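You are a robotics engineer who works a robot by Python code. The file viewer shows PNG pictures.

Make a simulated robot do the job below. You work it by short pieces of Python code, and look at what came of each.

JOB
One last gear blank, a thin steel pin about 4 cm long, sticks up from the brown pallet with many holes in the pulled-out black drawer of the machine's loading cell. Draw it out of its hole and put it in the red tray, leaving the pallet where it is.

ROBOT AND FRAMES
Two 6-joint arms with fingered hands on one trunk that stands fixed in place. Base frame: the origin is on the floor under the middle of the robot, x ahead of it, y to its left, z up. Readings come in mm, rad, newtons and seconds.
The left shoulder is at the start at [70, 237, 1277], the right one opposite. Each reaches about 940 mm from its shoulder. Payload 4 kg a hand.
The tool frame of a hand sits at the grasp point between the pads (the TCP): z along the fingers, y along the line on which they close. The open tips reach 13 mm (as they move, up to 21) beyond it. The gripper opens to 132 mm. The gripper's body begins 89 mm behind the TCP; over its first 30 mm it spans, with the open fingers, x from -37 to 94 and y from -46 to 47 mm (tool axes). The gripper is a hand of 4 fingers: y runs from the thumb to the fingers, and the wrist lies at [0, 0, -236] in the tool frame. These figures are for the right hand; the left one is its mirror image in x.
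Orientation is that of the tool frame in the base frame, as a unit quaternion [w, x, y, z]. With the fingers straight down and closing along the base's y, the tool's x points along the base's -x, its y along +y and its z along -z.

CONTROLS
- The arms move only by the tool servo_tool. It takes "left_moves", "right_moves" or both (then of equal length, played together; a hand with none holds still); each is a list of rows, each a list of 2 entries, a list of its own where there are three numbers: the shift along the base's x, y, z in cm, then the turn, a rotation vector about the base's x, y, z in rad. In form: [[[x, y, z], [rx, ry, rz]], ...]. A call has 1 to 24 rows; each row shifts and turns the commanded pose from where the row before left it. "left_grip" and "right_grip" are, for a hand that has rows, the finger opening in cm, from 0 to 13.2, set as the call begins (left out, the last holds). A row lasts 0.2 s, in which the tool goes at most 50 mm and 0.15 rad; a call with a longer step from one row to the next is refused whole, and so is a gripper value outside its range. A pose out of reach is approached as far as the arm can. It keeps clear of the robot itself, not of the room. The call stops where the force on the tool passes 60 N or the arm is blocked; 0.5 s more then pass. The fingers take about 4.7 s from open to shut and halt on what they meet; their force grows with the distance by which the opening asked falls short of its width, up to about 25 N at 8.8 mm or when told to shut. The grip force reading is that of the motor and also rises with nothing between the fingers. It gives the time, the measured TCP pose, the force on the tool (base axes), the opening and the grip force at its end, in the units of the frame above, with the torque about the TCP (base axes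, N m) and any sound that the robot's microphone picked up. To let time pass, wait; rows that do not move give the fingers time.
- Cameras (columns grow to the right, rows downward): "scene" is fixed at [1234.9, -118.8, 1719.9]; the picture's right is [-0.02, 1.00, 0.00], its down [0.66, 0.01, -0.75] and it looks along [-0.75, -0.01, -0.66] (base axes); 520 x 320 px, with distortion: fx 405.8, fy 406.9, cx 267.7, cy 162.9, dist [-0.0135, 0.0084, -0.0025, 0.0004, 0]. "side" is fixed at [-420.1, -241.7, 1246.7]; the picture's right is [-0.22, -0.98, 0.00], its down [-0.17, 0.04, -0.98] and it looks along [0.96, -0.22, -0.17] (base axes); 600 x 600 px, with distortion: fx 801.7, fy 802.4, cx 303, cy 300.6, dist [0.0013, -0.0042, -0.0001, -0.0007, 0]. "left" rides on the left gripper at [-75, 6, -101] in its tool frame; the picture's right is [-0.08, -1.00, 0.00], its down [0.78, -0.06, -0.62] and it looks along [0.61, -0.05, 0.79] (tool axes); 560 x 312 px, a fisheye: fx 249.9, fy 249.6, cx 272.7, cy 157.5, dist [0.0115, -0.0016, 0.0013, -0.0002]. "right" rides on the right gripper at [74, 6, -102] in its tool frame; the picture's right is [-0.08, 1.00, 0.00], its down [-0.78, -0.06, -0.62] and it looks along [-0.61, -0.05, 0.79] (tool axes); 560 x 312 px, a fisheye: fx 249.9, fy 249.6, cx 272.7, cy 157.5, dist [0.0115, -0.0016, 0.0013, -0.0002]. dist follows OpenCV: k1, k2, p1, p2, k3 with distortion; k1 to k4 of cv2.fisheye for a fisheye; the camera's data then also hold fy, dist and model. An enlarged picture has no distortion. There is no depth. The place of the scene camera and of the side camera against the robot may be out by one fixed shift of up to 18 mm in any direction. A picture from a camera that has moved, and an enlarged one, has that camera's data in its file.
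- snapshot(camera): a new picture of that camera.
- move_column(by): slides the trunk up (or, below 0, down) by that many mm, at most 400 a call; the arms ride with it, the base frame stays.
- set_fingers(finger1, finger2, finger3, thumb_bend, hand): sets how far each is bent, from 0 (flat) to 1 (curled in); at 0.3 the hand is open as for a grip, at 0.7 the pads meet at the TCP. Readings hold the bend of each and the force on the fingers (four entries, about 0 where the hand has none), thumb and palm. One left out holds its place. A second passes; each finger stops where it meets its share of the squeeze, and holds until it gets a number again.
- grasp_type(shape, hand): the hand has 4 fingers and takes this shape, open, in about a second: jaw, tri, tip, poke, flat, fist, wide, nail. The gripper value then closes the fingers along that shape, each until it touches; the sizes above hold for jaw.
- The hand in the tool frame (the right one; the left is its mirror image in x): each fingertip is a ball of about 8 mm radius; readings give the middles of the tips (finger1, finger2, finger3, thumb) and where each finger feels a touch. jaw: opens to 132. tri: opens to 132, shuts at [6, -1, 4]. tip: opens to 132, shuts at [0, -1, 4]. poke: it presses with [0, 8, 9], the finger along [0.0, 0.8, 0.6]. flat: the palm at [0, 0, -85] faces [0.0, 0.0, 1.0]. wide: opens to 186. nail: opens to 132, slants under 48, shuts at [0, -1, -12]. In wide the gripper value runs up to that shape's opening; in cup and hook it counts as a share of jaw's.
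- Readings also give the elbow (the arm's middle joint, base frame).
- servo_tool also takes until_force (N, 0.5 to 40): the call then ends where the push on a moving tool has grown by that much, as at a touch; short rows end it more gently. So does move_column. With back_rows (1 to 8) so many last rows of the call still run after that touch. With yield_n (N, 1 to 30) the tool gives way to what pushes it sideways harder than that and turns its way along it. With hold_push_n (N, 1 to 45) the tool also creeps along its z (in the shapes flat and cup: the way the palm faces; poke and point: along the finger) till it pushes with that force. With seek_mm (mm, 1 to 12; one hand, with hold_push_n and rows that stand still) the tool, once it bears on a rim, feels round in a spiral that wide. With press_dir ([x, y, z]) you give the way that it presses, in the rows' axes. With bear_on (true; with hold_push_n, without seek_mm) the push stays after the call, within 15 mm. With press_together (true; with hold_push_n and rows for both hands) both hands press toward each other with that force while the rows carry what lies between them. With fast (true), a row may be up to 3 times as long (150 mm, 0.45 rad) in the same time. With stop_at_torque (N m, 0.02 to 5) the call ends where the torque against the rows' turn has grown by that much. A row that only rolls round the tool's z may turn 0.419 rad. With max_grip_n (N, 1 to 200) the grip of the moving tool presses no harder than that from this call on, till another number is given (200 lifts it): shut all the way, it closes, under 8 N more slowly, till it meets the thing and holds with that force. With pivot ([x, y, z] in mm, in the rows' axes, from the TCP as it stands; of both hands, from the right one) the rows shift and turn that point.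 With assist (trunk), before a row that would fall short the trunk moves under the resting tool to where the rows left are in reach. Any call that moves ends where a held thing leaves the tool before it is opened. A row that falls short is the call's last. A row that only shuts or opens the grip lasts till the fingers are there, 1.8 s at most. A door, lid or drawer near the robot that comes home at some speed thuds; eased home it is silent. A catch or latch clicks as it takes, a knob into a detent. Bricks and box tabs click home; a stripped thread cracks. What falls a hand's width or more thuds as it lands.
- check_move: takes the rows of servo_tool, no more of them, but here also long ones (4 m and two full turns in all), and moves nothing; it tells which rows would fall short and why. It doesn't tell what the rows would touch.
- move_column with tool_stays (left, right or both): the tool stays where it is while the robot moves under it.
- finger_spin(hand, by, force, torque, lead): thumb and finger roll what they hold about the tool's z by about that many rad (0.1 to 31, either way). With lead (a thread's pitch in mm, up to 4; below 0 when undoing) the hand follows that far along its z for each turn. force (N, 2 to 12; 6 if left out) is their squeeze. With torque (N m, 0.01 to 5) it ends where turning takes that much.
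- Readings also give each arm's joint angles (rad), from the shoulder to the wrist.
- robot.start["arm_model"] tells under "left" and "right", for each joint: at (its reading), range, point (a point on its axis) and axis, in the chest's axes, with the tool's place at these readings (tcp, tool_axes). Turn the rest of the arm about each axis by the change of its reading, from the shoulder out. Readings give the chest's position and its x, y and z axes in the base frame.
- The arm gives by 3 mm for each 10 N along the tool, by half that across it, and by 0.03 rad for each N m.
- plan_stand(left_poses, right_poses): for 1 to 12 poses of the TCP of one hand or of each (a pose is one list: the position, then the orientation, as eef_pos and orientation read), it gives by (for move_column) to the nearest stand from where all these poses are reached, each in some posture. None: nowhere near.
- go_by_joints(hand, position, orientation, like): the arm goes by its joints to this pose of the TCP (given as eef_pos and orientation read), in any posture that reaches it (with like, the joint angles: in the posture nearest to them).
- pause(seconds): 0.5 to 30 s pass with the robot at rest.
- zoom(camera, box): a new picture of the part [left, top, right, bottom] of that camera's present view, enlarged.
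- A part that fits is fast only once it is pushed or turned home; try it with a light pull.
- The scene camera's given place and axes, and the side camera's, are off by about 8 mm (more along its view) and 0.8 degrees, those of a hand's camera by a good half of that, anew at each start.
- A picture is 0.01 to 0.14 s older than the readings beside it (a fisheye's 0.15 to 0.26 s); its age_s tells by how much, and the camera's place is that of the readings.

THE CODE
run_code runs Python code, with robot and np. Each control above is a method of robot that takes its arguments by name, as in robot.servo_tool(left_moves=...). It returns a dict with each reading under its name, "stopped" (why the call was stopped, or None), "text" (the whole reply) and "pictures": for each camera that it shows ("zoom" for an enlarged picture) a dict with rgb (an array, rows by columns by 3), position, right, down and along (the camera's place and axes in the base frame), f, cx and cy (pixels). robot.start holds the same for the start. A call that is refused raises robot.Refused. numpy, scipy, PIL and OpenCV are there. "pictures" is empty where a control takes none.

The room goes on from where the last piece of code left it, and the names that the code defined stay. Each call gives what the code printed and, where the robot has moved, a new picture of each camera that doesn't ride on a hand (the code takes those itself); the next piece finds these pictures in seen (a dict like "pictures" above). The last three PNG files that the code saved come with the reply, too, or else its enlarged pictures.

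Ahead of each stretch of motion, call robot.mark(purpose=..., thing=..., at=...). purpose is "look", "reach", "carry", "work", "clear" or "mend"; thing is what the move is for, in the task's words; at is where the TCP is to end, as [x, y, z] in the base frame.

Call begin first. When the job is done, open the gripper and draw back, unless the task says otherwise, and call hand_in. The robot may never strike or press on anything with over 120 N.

Request:
begin()

```text
The code runs in /workdir/runs/start0.
time_s: 0.0
left_eef_pos: [435.1, 369.5, 1142.6]
left_orientation: [-0.001, 0.0, 1.0, 0.0]
left_wrist_force: [0.4, -0.1, -0.2]
left_moment: [0.01, -0.01, 0.03]
left_grip_width: 131.7
left_finger_force: 0.0
left_shape: jaw
left_bend: [0.3, 0.3, 0.3, 0.3]
left_finger forces: [0.1, 0.0, 0.0, 0.1, 0.0, 0.1]
left_fingertips: [[-22.9, 73.8, 5.2], [0.4, 75.3, 5.0], [23.5, 74.0, 5.1], [0.0, -76.2, 3.7]]
left_joint angles: [-0.175, 2.463, 0.0, 2.103, -0.826, 1.002, -1.183]
left_elbow: [150.0, 460.3, 1545.1]
right_eef_pos: [400.5, -549.8, 1211.7]
right_orientation: [0.0, -0.001, 1.0, 0.0]
right_wrist_force: [0.4, 0.4, -0.6]
right_moment: [0.0, 0.03, 0.0]
right_grip_width: 132.0
right_finger_force: 0.0
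right_shape: jaw
right_bend: [0.3, 0.3, 0.3, 0.3]
right_finger forces: [0.0, 0.1, 0.0, 0.0, 0.1, 0.0]
right_fingertips: [[22.9, 74.1, 4.4], [-0.6, 73.2, 4.8], [-22.1, 74.1, 4.5], [0.7, -74.5, 3.9]]
right_joint angles: [0.389, 1.676, 0.0, 1.785, -1.382, 1.929, 1.799]
right_elbow: [84.4, -589.8, 1319.5]
trunk travel left (down, up): [-759.0, 181.0]
chest position: [1.1, -0.2, 1276.3]
chest axes: [[1.0, 0.0, -0.0003], [0.0, 1.0, 0.0], [0.0003, 0.0, 1.0]]
at 0 s; pictures: scene, side
```

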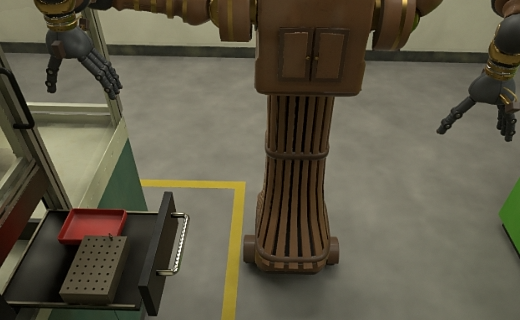

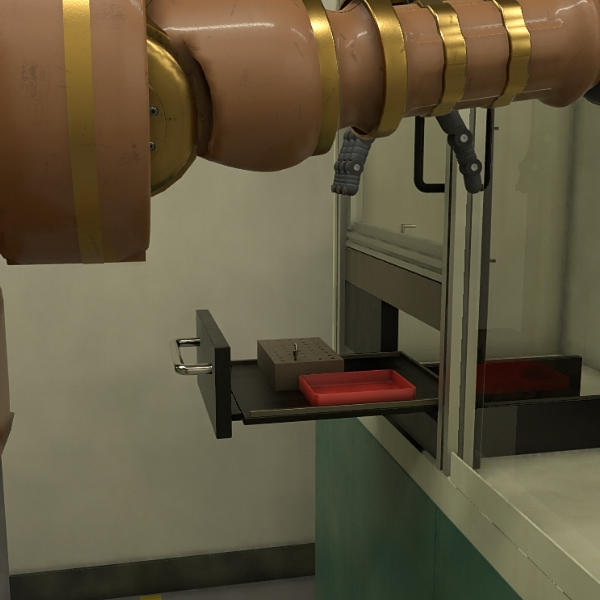

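```python
from PIL import Image
import cv2
print(robot.start.keys())
print(robot.start['arm_model'])
def save(p,name,s=1):
    im=Image.fromarray(p['rgb'])
    if s!=1: im=im.resize((int(im.width*s),int(im.height*s)),Image.LANCZOS)
    im.save(name)
def info(p): return {k:v for k,v in p.items() if k!='rgb'}
z1=robot.zoom(camera='scene',box=[40,195,160,315])['pictures']['zoom']
z2=robot.zoom(camera='side',box=[240,290,430,440])['pictures']['zoom']
r0=robot.snapshot(camera='right')['pictures']['right']
print(info(z1),z1['rgb'].shape);print(info(z2),z2['rgb'].shape);print(info(r0))
for k,p in robot.start['pictures'].items(): print(k,info(p))
save(z1,'z1.png');save(z2,'z2.png');save(r0,'r0.png',2)
```

```text
dict_keys(['stopped', 'text', 'time_s', 'left_eef_pos', 'left_orientation', 'left_wrist_force', 'left_moment', 'left_grip_width', 'left_finger_force', 'left_shape', 'left_bend', 'left_finger forces', 'left_fingertips', 'left_joint angles', 'left_elbow', 'right_eef_pos', 'right_orientation', 'right_wrist_force', 'right_moment', 'right_grip_width', 'right_finger_force', 'right_shape', 'right_bend', 'right_finger forces', 'right_fingertips', 'right_joint angles', 'right_elbow', 'trunk travel left (down, up)', 'chest position', 'chest axes', 'pictures', 'arm_model'])
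{'left': {'at': [-0.17436, 2.46196, 0.0, 2.10312, -0.82467, 1.00234, -1.18264], 'range': [[-1.15192, 2.96706], [-0.40143, 2.56563], [0.0, 0.0], [0.03491, 2.51327], [-2.86234, 2.86234], [-2.00713, 2.00713], [-3.00197, 3.00197]], 'point': [[69.7, 163.8, 0.3], [69.7, 236.7, 0.3], [84.2, 304.3, 82.6], [148.8, 462.0, 269.4], [253.3, 444.1, 228.5], [434.6, 370.0, 103.5], [434.6, 370.0, 48.5]], 'axis': [[0.0, -1.0, 0.0], [0.9849, 0.0, -0.1733], [0.0, 0.0, 0.0], [-0.1089, 0.7778, -0.619], [-0.7802, 0.3189, 0.5381], [0.3784, 0.9256, 0.0], [-0.0003, 0.0001, 1.0]], 'slides': [False, False, False, False, False, False, False], 'tcp': [434.6, 370.0, -132.9], 'tool_axes': [[-1.0, -0.0001, -0.0003], [-0.0001, 1.0, -0.0001], [0.0003, -0.0001, -1.0]]}, 'right': {'at': [0.39008, 1.67621, 0.0, 1.78565, -1.38195, 1.92876, 1.79891], 'range': [[-1.15192, 2.96706], [-0.40143, 2.56563], [0.0, 0.0], [0.03491, 2.51327], [-2.86234, 2.86234], [-2.00713, 2.00713], [-3.00197, 3.00197]], 'point': [[69.7, -163.7, 0.3], [69.7, -236.7, 0.3], [65.4, -343.6, 10.7], [84.2, -593.1, 47.1], [188.9, -600.3, 90.9], [400.8, -551.0, 172.4], [400.8, -551.1, 117.4]], 'axis': [[0.0, -1.0, 0.0], [-0.9248, 0.0, -0.3804], [0.0, 0.0, 0.0], [-0.3783, 0.1053, 0.9197], [0.9121, 0.2121, 0.3509], [-0.2263, 0.9741, -0.0005], [0.0006, -0.0003, -1.0]], 'slides': [False, False, False, False, False, False, False], 'tcp': [400.9, -551.1, -63.9], 'tool_axes': [[-1.0, -0.0001, -0.0006], [-0.0001, 1.0, -0.0003], [0.0006, -0.0003, -1.0]]}}
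{'position': array([1234.9, -118.8, 1719.9]), 'right': array([-0.0166,  0.9999,  0.    ]), 'down': array([ 0.6569,  0.0109, -0.7539]), 'along': array([-0.7538, -0.0125, -0.657 ]), 'f': 1075.6, 'cx': 706.8, 'cy': -85.2, 'age_s': 0.102} (321, 520, 3)
{'position': array([-420.1, -241.7, 1246.7]), 'right': array([-0.2205, -0.9754,  0.    ]), 'down': array([-0.1681,  0.038 , -0.985 ]), 'along': array([ 0.9608, -0.2172, -0.1723]), 'f': 2531.8, 'cx': 198.7, 'cy': 96.6, 'age_s': 0.097} (600, 600, 3)
{'position': array([ 328.3, -545.5, 1312.8]), 'right': array([ 7.77e-02,  9.97e-01, -6.00e-04]), 'down': array([ 0.785 , -0.0609,  0.6165]), 'along': array([ 0.6146, -0.0483, -0.7874]), 'f': 249.9, 'cx': 272.7, 'cy': 157.5, 'fy': 249.6, 'dist': array([ 0.0115, -0.0016,  0.0013, -0.0002]), 'model': 'fisheye', 'age_s': 0.178}
scene {'position': array([1234.9, -118.8, 1719.9]), 'right': array([-0.0166,  0.9999,  0.    ]), 'down': array([ 0.6569,  0.0109, -0.7539]), 'along': array([-0.7538, -0.0125, -0.657 ]), 'f': 405.8, 'cx': 267.7, 'cy': 162.9, 'fy': 406.9, 'dist': array([-0.0135,  0.0084, -0.0025,  0.0004,  0.    ]), 'model': 'radial', 'age_s': 0.102}
right {'position': array([ 328.3, -545.5, 1312.8]), 'right': array([ 7.77e-02,  9.97e-01, -6.00e-04]), 'down': array([ 0.785 , -0.0609,  0.6165]), 'along': array([ 0.6146, -0.0483, -0.7874]), 'f': 249.9, 'cx': 272.7, 'cy': 157.5, 'fy': 249.6, 'dist': array([ 0.0115, -0.0016,  0.0013, -0.0002]), 'model': 'fisheye', 'age_s': 0.178}
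left {'position': array([ 509.7,  376. , 1242.9]), 'right': array([ 7.78e-02, -9.97e-01, -5.00e-04]), 'down': array([-0.7839, -0.0615,  0.6179]), 'along': array([-0.6161, -0.0476, -0.7862]), 'f': 249.9, 'cx': 272.7, 'cy': 157.5, 'fy': 249.6, 'dist': array([ 0.0115, -0.0016,  0.0013, -0.0002]), 'model': 'fisheye', 'age_s': 0.157}
side {'position': array([-420.1, -241.7, 1246.7]), 'right': array([-0.2205, -0.9754,  0.    ]), 'down': array([-0.1681,  0.038 , -0.985 ]), 'along': array([ 0.9608, -0.2172, -0.1723]), 'f': 801.7, 'cx': 303.0, 'cy': 300.6, 'fy': 802.4, 'dist': array([ 0.0013, -0.0042, -0.0001, -0.0007,  0.    ]), 'model': 'radial', 'age_s': 0.097}
at 0 s; pictures: z1.png, z2.png, r0.png
```

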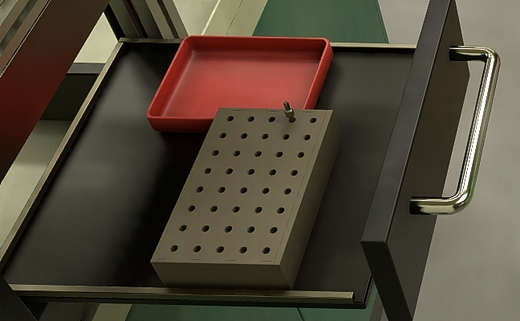

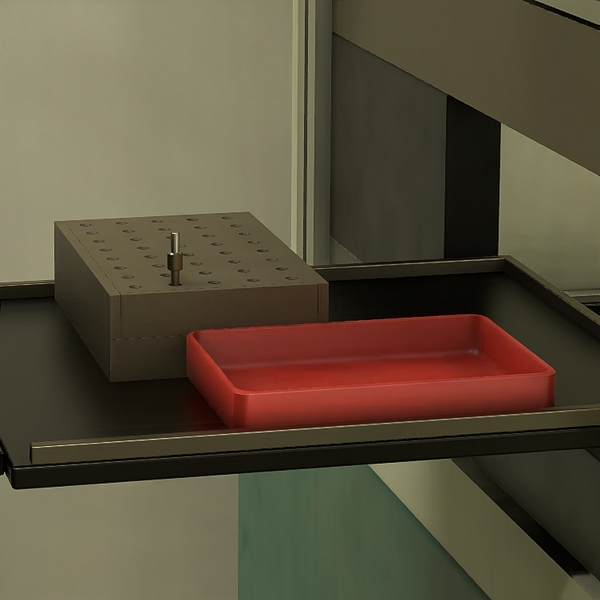

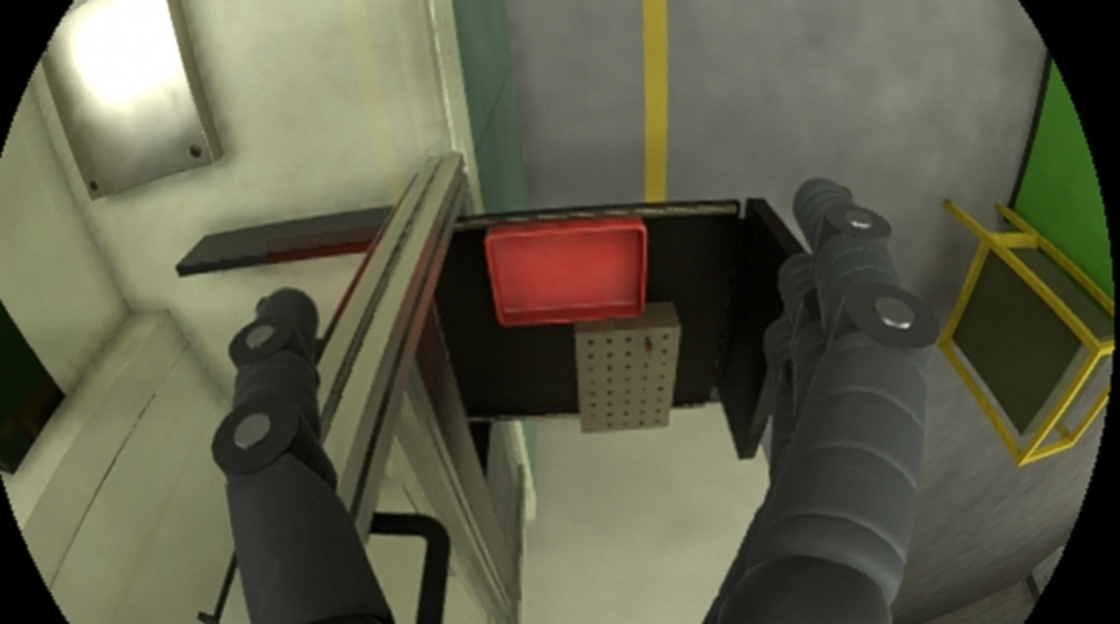

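```python
z3=robot.zoom(camera='scene',box=[75,215,145,258])['pictures']['zoom']
z4=robot.zoom(camera='side',box=[266,322,326,382])['pictures']['zoom']
z5=robot.zoom(camera='right',box=[230,100,400,225])['pictures']['zoom']
for z in (z3,z4,z5): print(info(z),z['rgb'].shape)
save(z3,'z3.png',2);save(z4,'z4.png',2);save(z5,'z5.png',2)
```

```text
{'position': array([1234.9, -118.8, 1719.9]), 'right': array([-0.0166,  0.9999,  0.    ]), 'down': array([ 0.6569,  0.0109, -0.7539]), 'along': array([-0.7538, -0.0125, -0.657 ]), 'f': 2989.4, 'cx': 1426.2, 'cy': -383.9, 'age_s': 0.102} (321, 520, 3)
{'position': array([-420.1, -241.7, 1246.7]), 'right': array([-0.2205, -0.9754,  0.    ]), 'down': array([-0.1681,  0.038 , -0.985 ]), 'along': array([ 0.9608, -0.2172, -0.1723]), 'f': 8021.4, 'cx': 369.7, 'cy': -214.1, 'age_s': 0.097} (600, 600, 3)
{'position': array([ 328.3, -545.5, 1312.8]), 'right': array([ 7.77e-02,  9.97e-01, -6.00e-04]), 'down': array([ 0.785 , -0.0609,  0.6165]), 'along': array([ 0.6146, -0.0483, -0.7874]), 'f': 747.7, 'cx': 132.0, 'cy': 262.3, 'age_s': 0.178} (560, 560, 3)
at 0 s; pictures: z3.png, z4.png, z5.png
```

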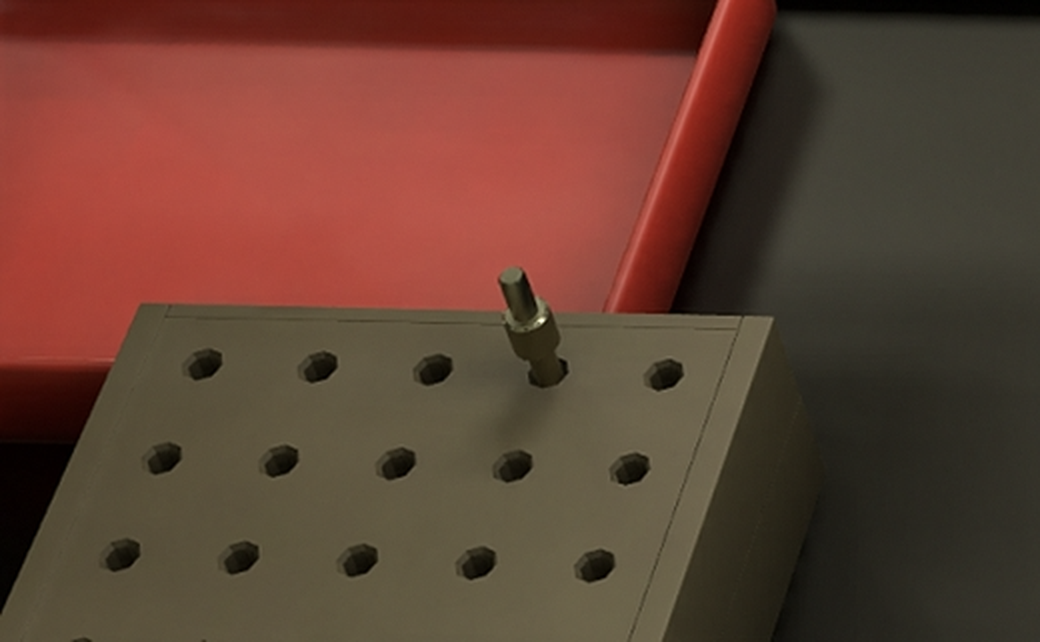

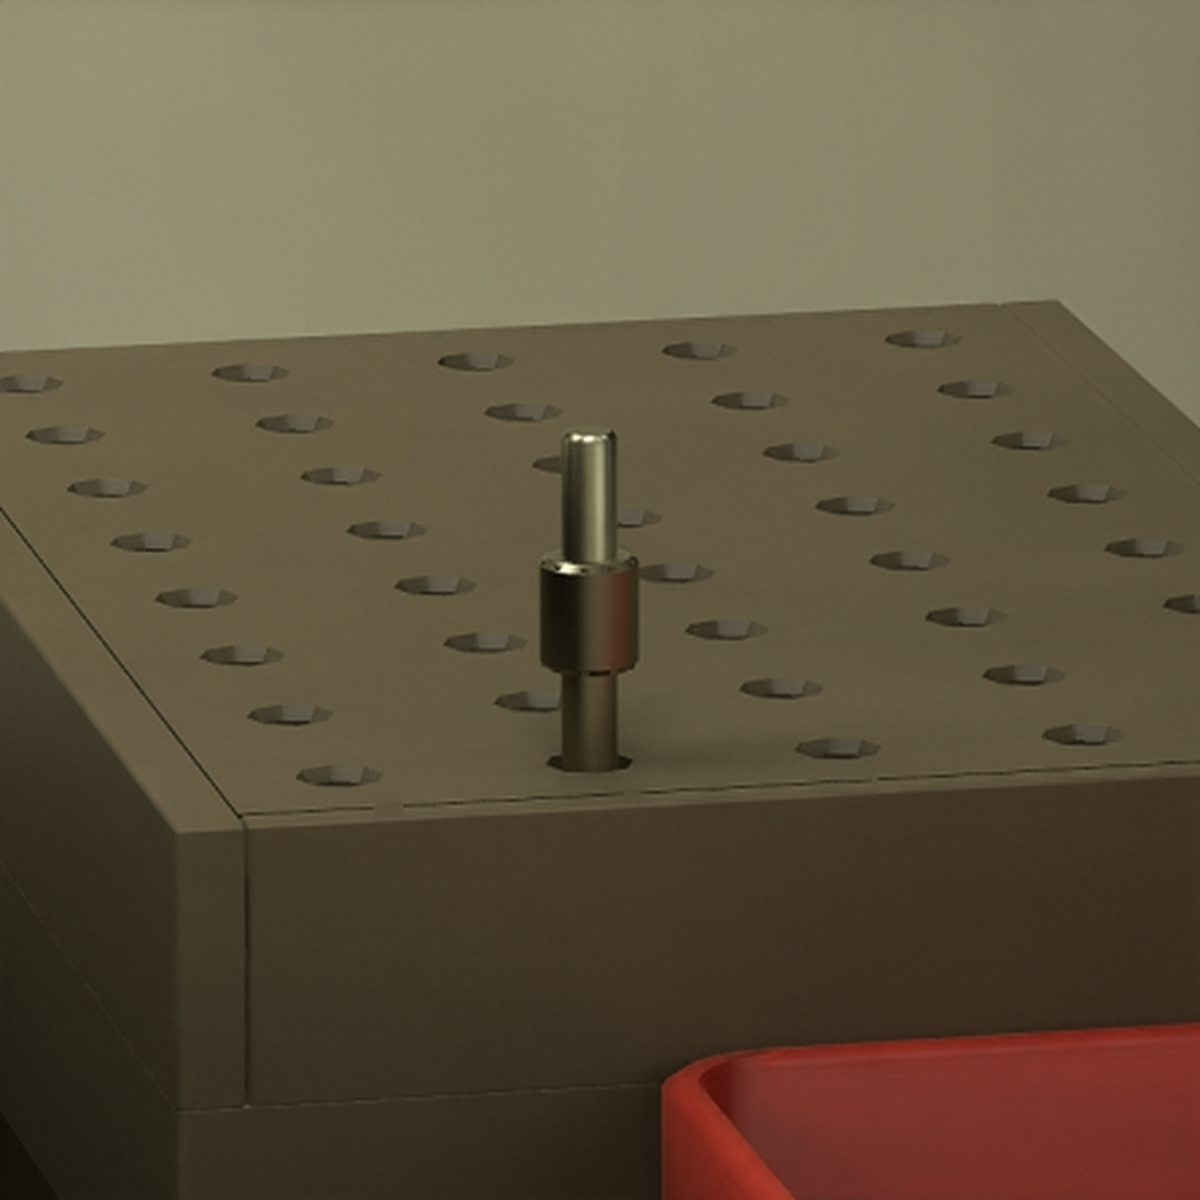

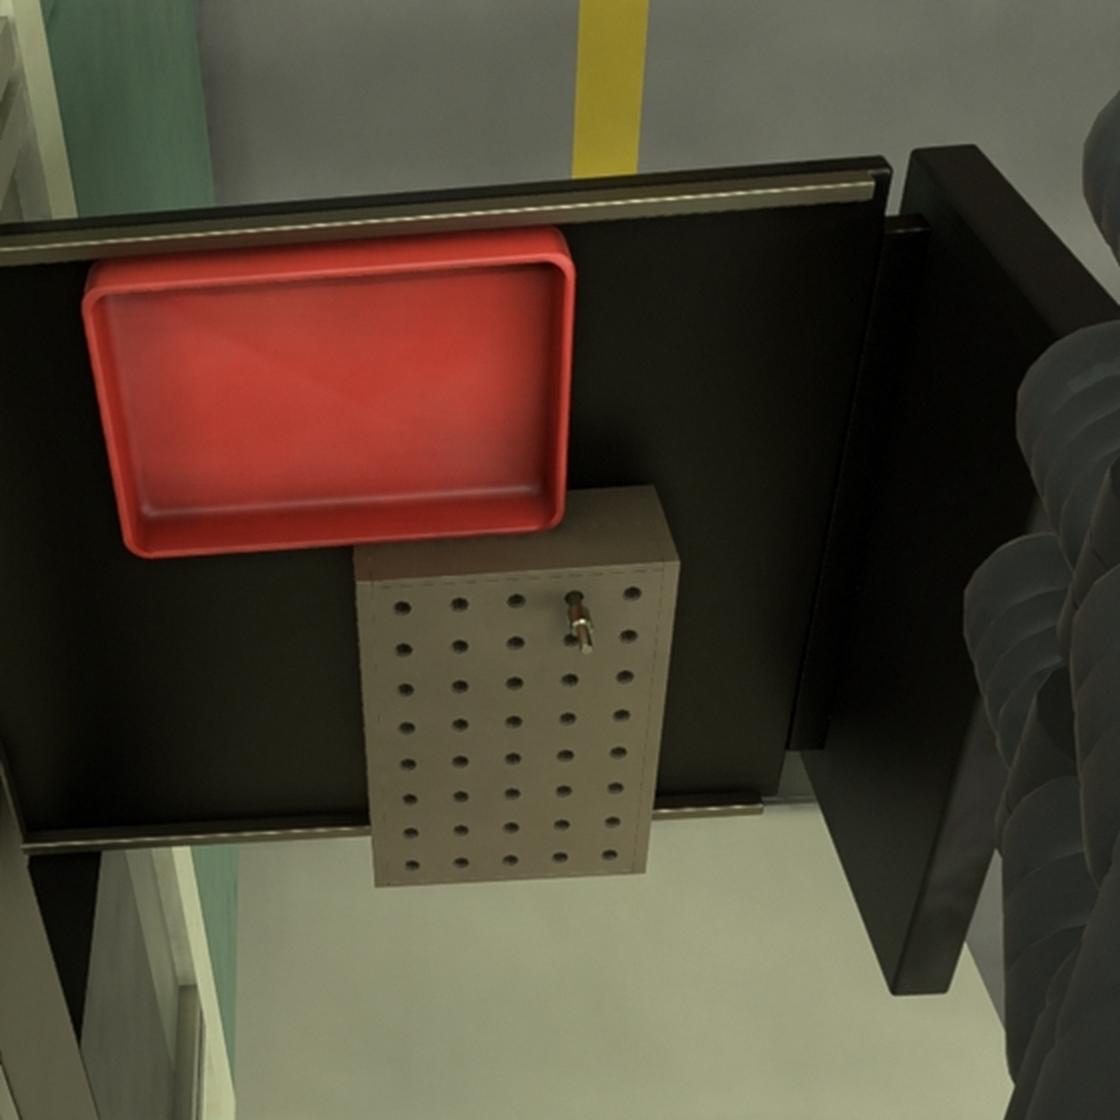

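```python
def ray(p,u,v,s=1):
    u=(u+0.5)/s-0.5; v=(v+0.5)/s-0.5
    d=np.array(p['along'])+np.array(p['right'])*(u-p['cx'])/p['f']+np.array(p['down'])*(v-p['cy'])/p.get('fy',p['f'])
    return np.array(p['position'],float),d/np.linalg.norm(d)
def tri(rs):
    A=np.zeros((3,3));b=np.zeros(3)
    for o,d in rs:
        M=np.eye(3)-np.outer(d,d);A+=M;b+=M@o
    x=np.linalg.solve(A,b)
    return x.round(1),[round(float(np.linalg.norm(np.cross(x-o,d))),1) for o,d in rs]
def onz(r,z):
    o,d=r; return (o+d*(z-o[2])/d[2]).round(1)
def proj(p,X,s=1):
    d=np.array(X,float)-p['position']
    u=p['cx']+p['f']*(d@p['right'])/(d@p['along']); v=p['cy']+p.get('fy',p['f'])*(d@p['down'])/(d@p['along'])
    return np.array([(u+.5)*s-.5,(v+.5)*s-.5])
F={'hole':[(z3,548,372),(z4,590,763),(z5,574,597)],
'top':[(z3,512,274),(z4,589,433),(z5,587,648)],
'h5':[(z3,663,375),(z4,339,775),(z5,632,593)],
'h3':[(z3,433,369),(z4,837,748),(z5,516,600)],
'corner':[(z3,773,317),(z4,177,832),(z5,679,561)]}
for k,v in F.items():
    rs=[ray(p,u,w,2) for p,u,w in v]
    print(k,tri(rs),tri(rs[:2]),tri(rs[1:]),tri([rs[0],rs[2]]))
G={'pal far +y':[ray(z1,279,265),ray(z2,54,222),ray(z5,646,873,2)],
'pal far -y':[ray(z1,151,262),ray(z2,249,212),ray(z5,375,886,2)],
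'pal near -y':[ray(z1,218,109),ray(z2,328,282),ray(z5,357,582,2)],
'tray near +y':[ray(z1,328,41),ray(z2,238,393),ray(z5,566,259,2)],
'tray near -y':[ray(z1,187,38),ray(z2,552,373),ray(z5,90,292,2)],
'tray far -y':[ray(z1,150,117),ray(z2,481,316),ray(z5,133,553,2)],
'front top far':[ray(z1,361,241),ray(z5,893,994,2)],
'front top near':[ray(z1,429,0),ray(z5,893,994,2)],
}
for k,rs in G.items(): print(k,tri(rs),tri(rs[:2]))
```

```text
hole (array([ 645.9, -478.8,  966.9]), [12.7, 7.8, 10.7]) (array([ 656.8, -480.7,  972. ]), [7.2, 7.2]) (array([ 630.4, -472.3,  973.4]), [4.0, 4.0]) (array([ 643.1, -483.1,  962.1]), [10.6, 10.6])
top (array([ 645.6, -478.6,  990.5]), [12.6, 7.8, 10.7]) (array([ 656.8, -480.4,  995.8]), [6.9, 6.9]) (array([ 629.8, -472.2,  996.7]), [4.2, 4.2]) (array([ 642.8, -482.9,  985.7]), [10.5, 10.5])
h5 (array([ 645.6, -460.8,  966.8]), [12.7, 8.0, 10.7]) (array([ 656.9, -462.6,  971.9]), [7.1, 7.1]) (array([ 630.5, -454.8,  973.3]), [4.2, 4.2]) (array([ 642.9, -465.1,  961.8]), [10.5, 10.5])
h3 (array([ 646. , -496.7,  967. ]), [12.9, 7.9, 11.0]) (array([ 656.9, -498.6,  972.2]), [7.2, 7.2]) (array([ 629.8, -489.7,  973.8]), [4.0, 4.0]) (array([ 643.2, -501.1,  962.1]), [10.8, 10.8])
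corner (array([ 633.5, -447.2,  966.6]), [12.5, 8.1, 10.2]) (array([ 644.8, -448.8,  971.5]), [7.2, 7.2]) (array([ 619.7, -441.5,  972.5]), [4.4, 4.4]) (array([ 630.7, -451.5,  961.8]), [10.1, 10.1])
pal far +y (array([ 785.1, -446.3,  965.3]), [12.8, 7.3, 11.9]) (array([ 794.6, -448.7,  971.3]), [6.8, 6.8])
pal far -y (array([ 786. , -545.8,  965.5]), [12.7, 7.1, 12.4]) (array([ 794.6, -548. ,  972. ]), [6.5, 6.5])
pal near -y (array([ 636. , -546.4,  966.8]), [13.6, 7.7, 12.0]) (array([ 647. , -548.7,  972.2]), [7.2, 7.2])
tray near +y (array([ 537. , -482.5,  949.5]), [12.6, 8.5, 9.6]) (array([ 548.7, -484. ,  953.1]), [7.7, 7.7])
tray near -y (array([ 538.2, -616.3,  949.7]), [14.0, 7.4, 11.6]) (array([ 549. , -619.2,  953.8]), [7.7, 7.7])
tray far -y (array([ 632.8, -616.3,  948.5]), [11.7, 6.5, 10.9]) (array([ 641.7, -618.4,  953.3]), [6.0, 6.0])
front top far (array([ 790.4, -374.6, 1009.1]), [10.2, 10.2]) (array([ 790.4, -374.6, 1009.1]), [10.2, 10.2])
front top near (array([ 641. , -385.5, 1096.6]), [34.4, 34.4]) (array([ 641. , -385.5, 1096.6]), [34.4, 34.4])
at 0 s; pictures: none, as the robot has not moved
```

```python
z6=robot.zoom(camera='side',box=[320,70,510,260])['pictures']['zoom']
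z7=robot.zoom(camera='scene',box=[10,20,140,100])['pictures']['zoom']
z8=robot.zoom(camera='scene',box=[410,75,520,150])['pictures']['zoom']
save(z6,'z6.png',2);save(z7,'z7.png',2);save(z8,'z8.png',2)
```

```text
at 0 s; pictures: z6.png, z7.png, z8.png
```

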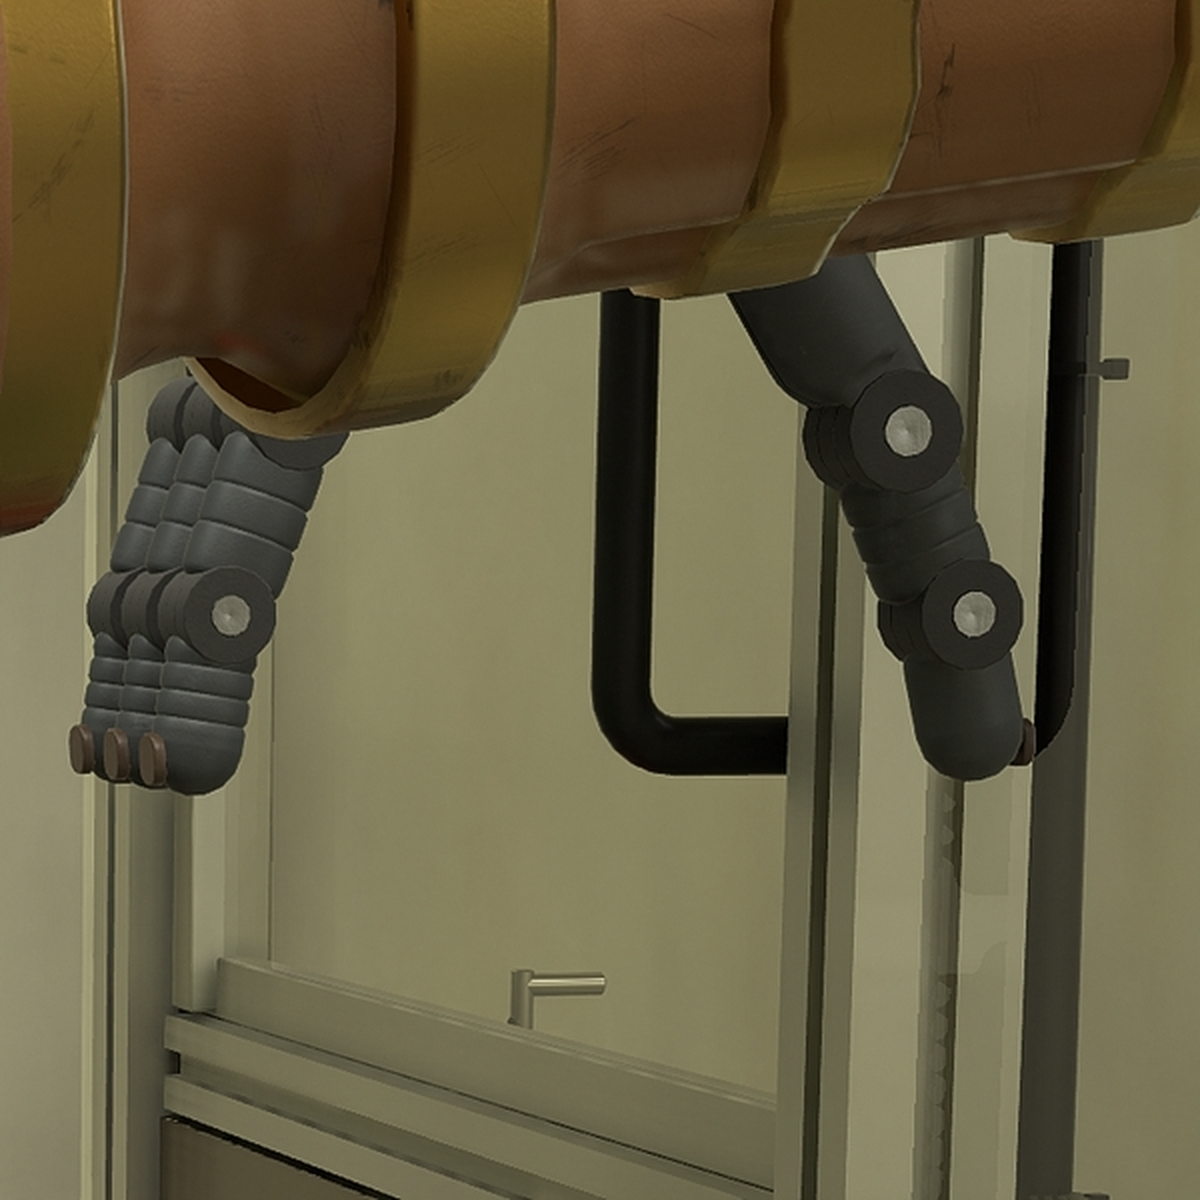

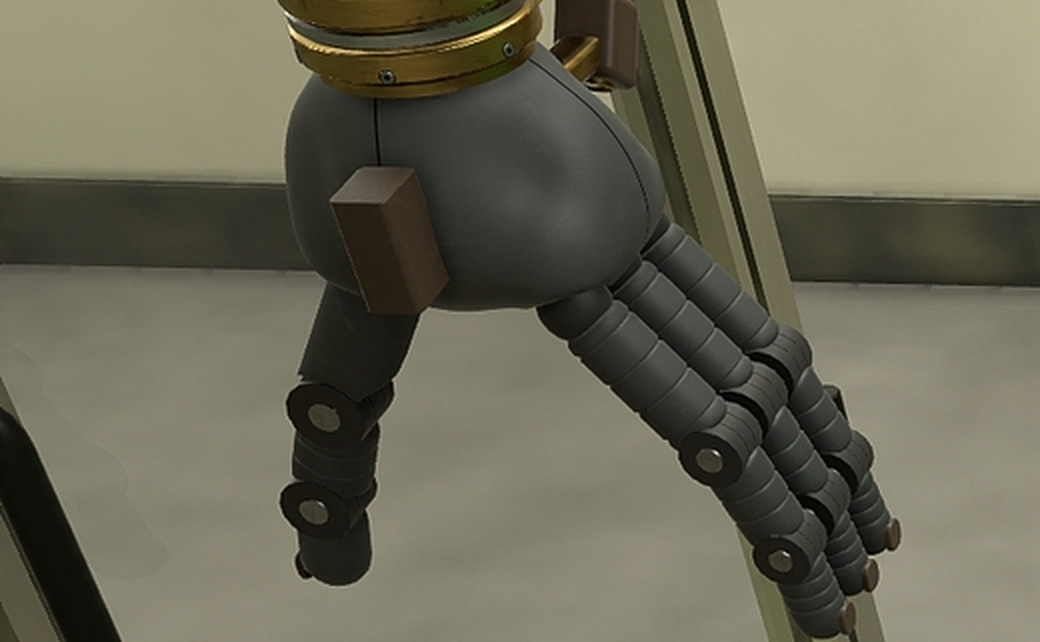

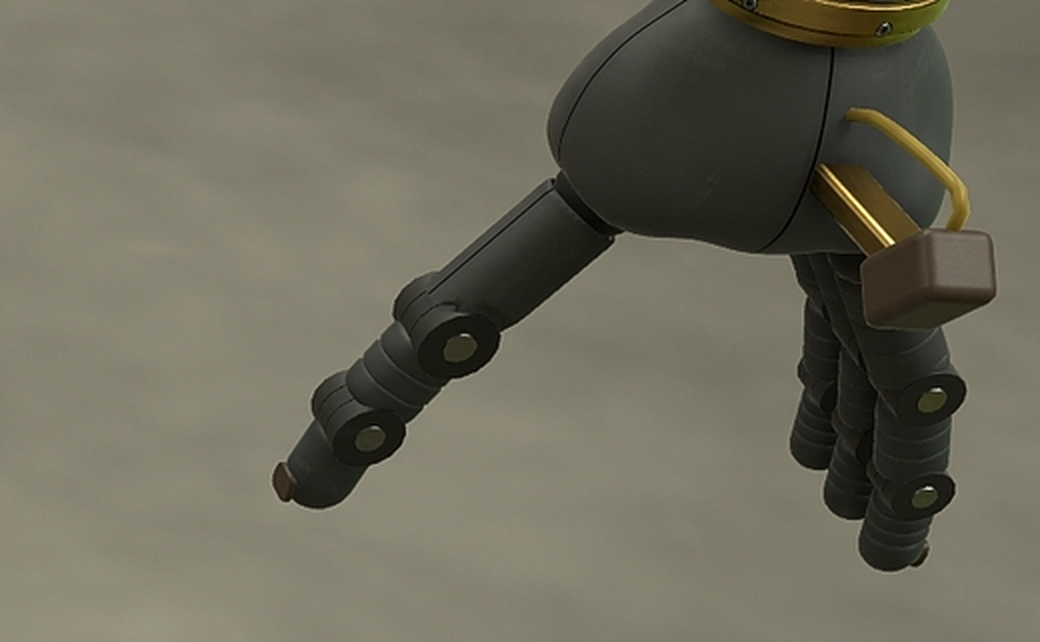

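```python
from scipy.spatial.transform import Rotation as Rot
def Rq(q): return Rot.from_quat([q[1],q[2],q[3],q[0]]).as_matrix()
S=robot.start
def tool2base(r,p,h='right'): return np.array(r[h+'_eef_pos'])+Rq(r[h+'_orientation'])@np.array(p,float)
tips=[[23,74,5],[0,74,5],[-23,74,5],[0,-76,4]]
for t in tips:
    X=tool2base(S,t); XL=tool2base(S,t,'left')
    print(t,X.round(1),proj(z6,X,2).round(),proj(z7,X,2).round(),'L',proj(z8,XL,2).round())
z9=robot.zoom(camera='right',box=[90,125,180,215])['pictures']['zoom']
z10=robot.zoom(camera='right',box=[370,75,470,185])['pictures']['zoom']
z11=robot.zoom(camera='right',box=[130,60,330,312])['pictures']['zoom']
for z in (z9,z10,z11): print(info(z))
for t in tips:
    X=tool2base(S,t); print(proj(z9,X,2).round(),proj(z10,X,2).round())
save(z9,'z9.png',2);save(z10,'z10.png',2);save(z11,'z11.png',2)
```

```text
[23, 74, 5] [ 377.4 -475.8 1206.7] [216. 820.] [938. 547.] L [837. 417.]
[0, 74, 5] [ 400.4 -475.8 1206.7] [176. 813.] [917. 587.] L [871. 465.]
[-23, 74, 5] [ 423.4 -475.8 1206.7] [139. 807.] [895. 628.] L [906. 514.]
[0, -76, 4] [ 400.7 -625.8 1207.7] [1008.  798.] [420. 580.] L [337. 457.]
{'position': array([ 328.3, -545.5, 1312.8]), 'right': array([ 7.77e-02,  9.97e-01, -6.00e-04]), 'down': array([ 0.785 , -0.0609,  0.6165]), 'along': array([ 0.6146, -0.0483, -0.7874]), 'f': 1074.5, 'cx': 977.5, 'cy': 211.5, 'age_s': 0.178}
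{'position': array([ 328.3, -545.5, 1312.8]), 'right': array([ 7.77e-02,  9.97e-01, -6.00e-04]), 'down': array([ 0.785 , -0.0609,  0.6165]), 'along': array([ 0.6146, -0.0483, -0.7874]), 'f': 878.9, 'cx': -361.7, 'cy': 411.0, 'age_s': 0.178}
{'position': array([ 328.3, -545.5, 1312.8]), 'right': array([ 7.77e-02,  9.97e-01, -6.00e-04]), 'down': array([ 0.785 , -0.0609,  0.6165]), 'along': array([ 0.6146, -0.0483, -0.7874]), 'f': 438.4, 'cx': 385.5, 'cy': 203.4, 'age_s': 0.178}
[3384. -183.] [445. 326.]
[3253.  197.] [339. 638.]
[3149.  500.] [254. 885.]
[736. 373.] [-1720.   781.]
at 0 s; pictures: z9.png, z10.png, z11.png
```

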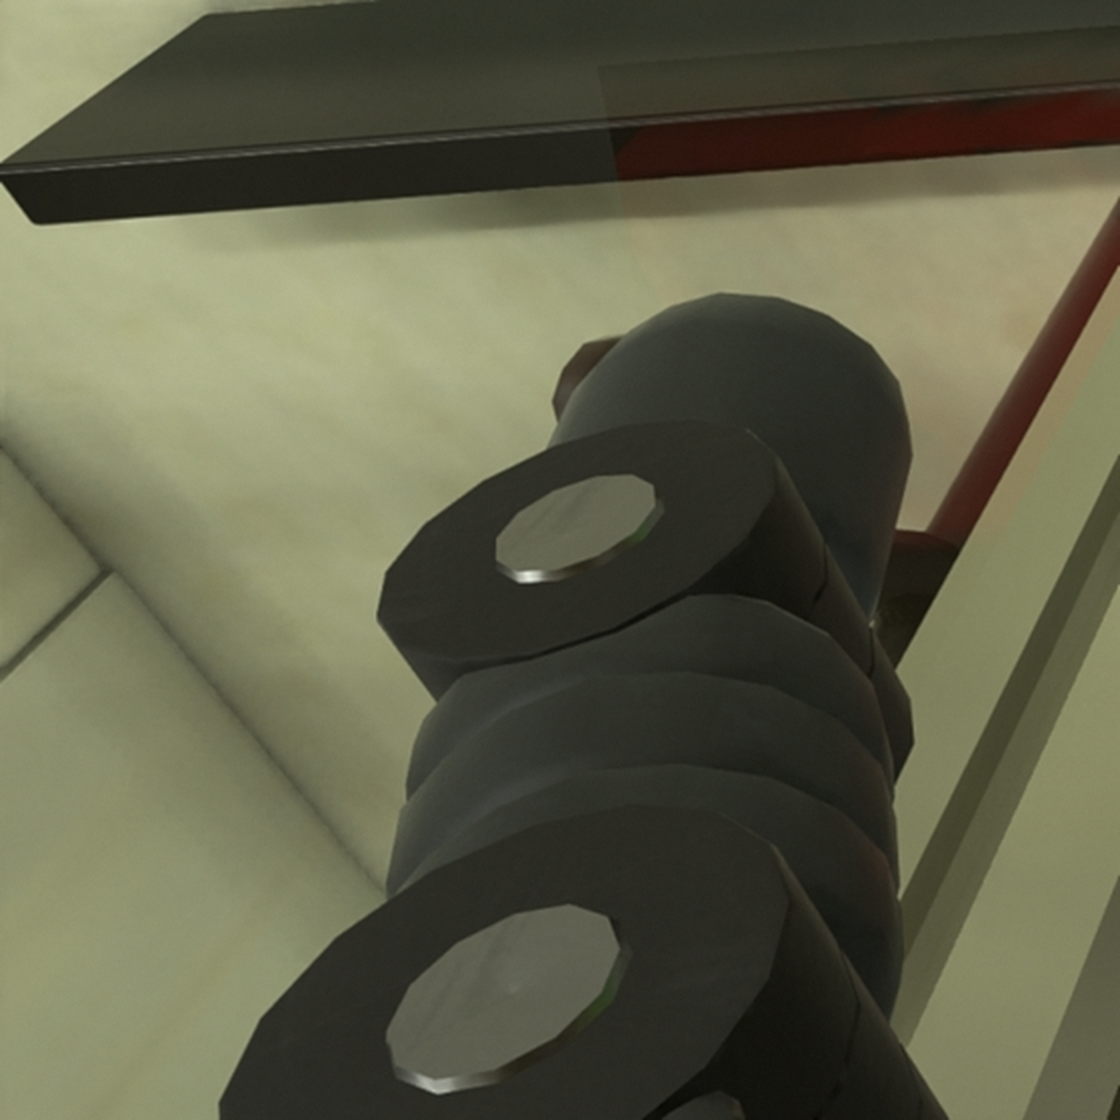

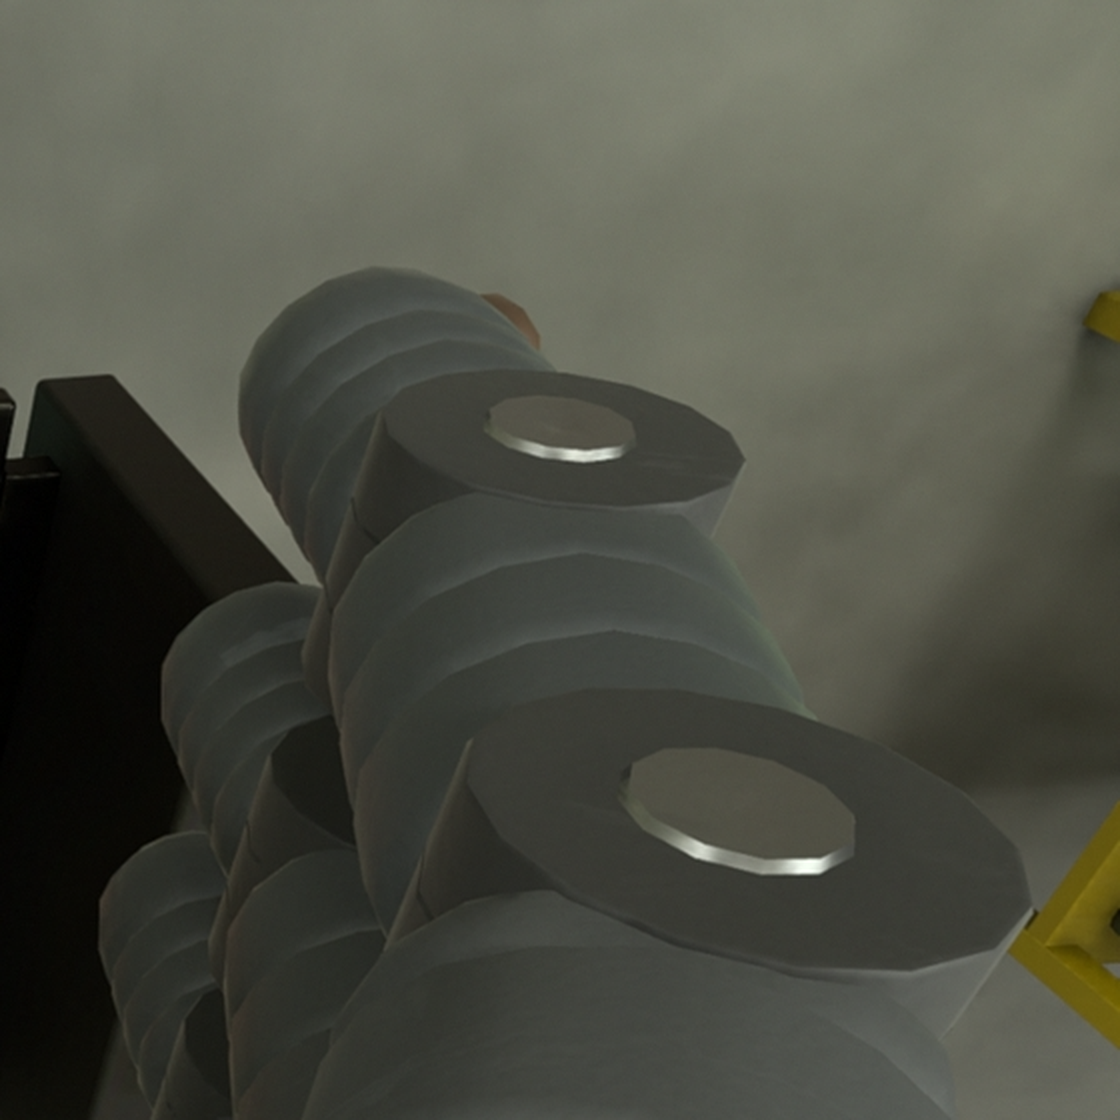

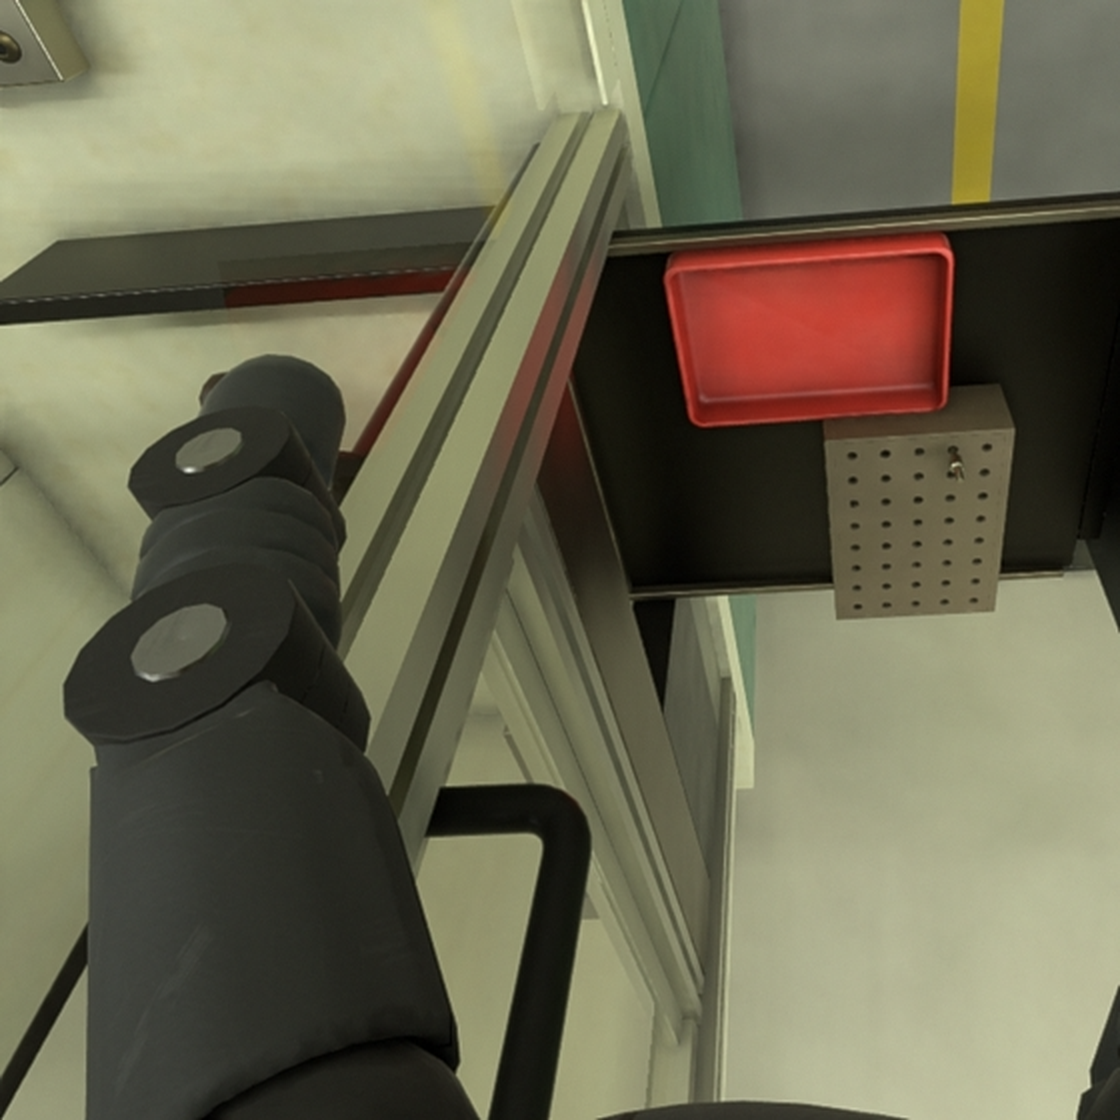

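```python
from scipy.optimize import least_squares
for z in (z1,z3,z7,z8): z['cam']='scene'
for z in (z2,z4,z6): z['cam']='side'
for z in (z5,z9,z10,z11): z['cam']='right'
cams=['scene','side','right']
def corr(p,C):
    c=C[p['cam']]
    M=np.stack([p['right'],p['down'],p['along']],1)
    q=dict(p); q['position']=np.array(p['position'])+M@c[:3]
    M2=M@Rot.from_rotvec(c[3:]/1000).as_matrix()
    q['right'],q['down'],q['along']=M2.T
    return q
known=[] # (pic,u,v,s,X,sigma_mm)
T=[tool2base(S,t) for t in tips]; TL=[tool2base(S,t,'left') for t in tips]
known+=[(z6,200,748,2,T[0],1),(z6,968,728,2,T[3],1),(z7,335,550,2,T[3],1),(z7,866,525,2,T[0],1.3),(z7,843,566,2,T[1],1.3),(z7,819,609,2,T[2],1.3),
(z8,325,474,2,TL[3],1),(z8,818,441,2,TL[0],1.3),(z8,851,490,2,TL[1],1.3),(z8,890,540,2,TL[2],1.3),
(z9,725,465,2,T[3],1),(z10,390,400,2,T[0],1),(z10,285,695,2,T[1],1),(z10,205,930,2,T[2],1)]
feat={k:[(p,u,v,2) for p,u,v in F[k]] for k in F}
feat['pf+']=[(z1,279,265,1),(z2,54,222,1),(z5,646,873,2)]
feat['pf-']=[(z1,151,262,1),(z2,249,212,1),(z5,375,886,2)]
feat['pn-']=[(z3,141,304,2),(z2,328,282,1),(z5,357,582,2)]
def BA(known,feat):
    names=list(feat)
    x0=np.concatenate([np.zeros(18)]+[tri([ray(*o) for o in feat[k]])[0] for k in names])
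    def res(x):
        C={c:x[6*i:6*i+6] for i,c in enumerate(cams)}
        r=[]
        for c in cams:
            r+=list(C[c][:3]/(3 if c=='right' else 10))+list(C[c][3:]/(6 if c=='right' else 10))
        def e(p,u,v,s,X):
            q=corr(p,C); dep=(X-q['position'])@q['along']
            return (proj(q,X,s)-[u,v])/s/q['f']*dep
        for p,u,v,s,X,sg in known: r+=list(e(p,u,v,s,X)/sg)
        for i,k in enumerate(names):
            for p,u,v,s in feat[k]: r+=list(e(p,u,v,s,x[18+3*i:21+3*i])/(0.4 if s==2 else 0.8))
        return np.array(r)
    o=least_squares(res,x0)
    cov=np.linalg.inv(o.jac.T@o.jac); sd=np.sqrt(np.diag(cov))
    C={c:o.x[6*i:6*i+6] for i,c in enumerate(cams)}
    P={k:o.x[18+3*i:21+3*i] for i,k in enumerate(names)}
    print('cost',2*o.cost,'n',len(o.fun)-len(x0))
    for c in cams: print(c,C[c].round(1))
    for i,k in enumerate(names): print(k,P[k].round(1),sd[18+3*i:21+3*i].round(1))
    return C,P,o
C,P,o=BA(known,feat)
print(o.fun.round(1))
def cr(p,u,v,s=1): return ray(corr(p,C),u,v,s)
print('tray n+',tri([cr(z1,328,41),cr(z2,238,393),cr(z5,566,259,2)]))
print('tray n-',tri([cr(z1,187,38),cr(z2,552,373),cr(z5,90,292,2)]))
print('tray f-',tri([cr(z1,150,117),cr(z2,481,316),cr(z5,133,553,2)]))
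print('front top far inner',tri([cr(z1,361,241),cr(z5,893,994,2)]))
print('pallet bottom',tri([cr(z2,110,381),cr(z5,654,486,2)]))
print('handle bend',tri([cr(z6,632,735,2),cr(z11,558,815,2)]))
sd=dict(S['pictures']['side']);sd['cam']='side'
print('post foot',tri([cr(sd,447,474),cr(z11,622,110,2)]))
print('drawer far inner corner',tri([cr(z2,505,257),cr(z11,632,597,2)]))
```

```text
cost 32.87475380137303 n 52
scene [  1.5  -2.2  21.8  -0.3  12.6 -10.8]
side [  3.    9.1 -16.3  -5.7  -0.5   1.1]
right [ 2.9 -4.2 -2.2  1.3 -5.4  5.6]
hole [ 637.2 -472.2  956.3] [1.2 1.  1.4]
top [ 637.1 -472.2  980.1] [1.2 1.  1.4]
h5 [ 637.2 -454.2  956.3] [1.2 1.  1.4]
h3 [ 637.1 -490.2  956.3] [1.2 1.  1.4]
corner [ 625.4 -440.5  956.1] [1.2 1.  1.4]
pf+ [ 775.3 -440.2  955.7] [1.4 1.4 2. ]
pf- [ 774.7 -539.9  955.4] [1.5 1.3 1.9]
pn- [ 625.5 -539.7  956.2] [1.3 1.  1.4]
[ 0.2 -0.2  2.2 -0.   1.3 -1.1  0.3  0.9 -1.6 -0.6 -0.   0.1  1.  -1.4
 -0.7  0.2 -0.9  0.9 -1.1 -0.1  1.  -0.  -1.   0.6  0.4  0.   0.5 -0.1
  0.5 -0.3 -2.3  0.2  0.7 -0.1  1.  -0.1  0.4  0.1 -0.  -0.9 -0.2 -0.3
  0.4 -0.   0.7  0.3  0.1  0.1 -0.  -0.2 -0.1 -0.1  0.  -0.1 -0.1  0.2
 -0.1  0.1  0.3 -0.1  0.1  0.1 -0.1  0.3  0.   0.   0.2  0.1  0.2  0.1
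  0.1  0.1  0.4 -0.1  0.2 -0.   0.3  0.  -0.4 -0.4 -0.4 -0.1 -0.9 -0.2
 -0.4  0.   0.3 -0.2  0.1 -0.1 -0.2  0.2 -0.2  0.2]
tray n+ (array([ 528.8, -475.5,  937.6]), [0.1, 0.5, 0.5])
tray n- (array([ 528.2, -610.1,  937.1]), [0.3, 0.4, 0.5])
tray f- (array([ 622.2, -610. ,  937. ]), [2.3, 1.3, 1.2])
front top far inner (array([ 784. , -365.3, 1005.8]), [0.1, 0.1])
pallet bottom (array([ 625.7, -440.2,  917. ]), [0.0, 0.0])
handle bend (array([ 534.6, -613.7, 1201.7]), [0.5, 0.5])
post foot (array([ 483.3, -639.5,  832.9]), [0.8, 0.8])
drawer far inner corner (array([ 780. , -677.7,  923.3]), [1.3, 1.3])
at 0 s; pictures: none, as the robot has not moved
```

```python
def ease(n):
    t=np.linspace(0,1,n+1); return t*t*(3-2*t)
def bez(ps,s):
    ps=[np.array(p,float) for p in ps]
    while len(ps)>1: ps=[a*(1-s)+b*s for a,b in zip(ps[:-1],ps[1:])]
    return ps[0]
def rows_bez(ps,n,rv=(0,0,0)):
    ss=ease(n); pts=[bez(ps,s) for s in ss]
    return [[list(map(float,(pts[i+1]-pts[i])/10)),list(map(float,np.array(rv)*(ss[i+1]-ss[i])))] for i in range(n)]
def show(r):
    print('stopped',r['stopped'],'t',r['time_s'])
    for k,v in r.items():
        if k.startswith('right') or 'sound' in k or k=='chest position': print(' ',k,v)
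p0=np.array(S['right_eef_pos']); p1=np.array([637.1,-472.2,1005])
rows=rows_bez([p0,[500,-490,1190],[637.1,-472.2,1110],p1],19)
c=robot.check_move(right_moves=rows); print(c['text'])
```

```text
right hand would fall short: row 12, 13, 14, 15, 18 (row 12: joint 2 at its end (1 is at the shoulder); short by 24.0 mm and 0.0 rad; the last pose is in reach with the trunk moved by 50.0 mm; with assist the robot looks for a place from which the rows are in reach)
right fingertips at the last pose, as now bent (base frame): [[615.0, -400.0, 1001.0], [638.0, -400.0, 1001.0], [661.0, -400.0, 1001.0], [638.0, -549.0, 1002.0]]
at 0 s; pictures: scene, side
```

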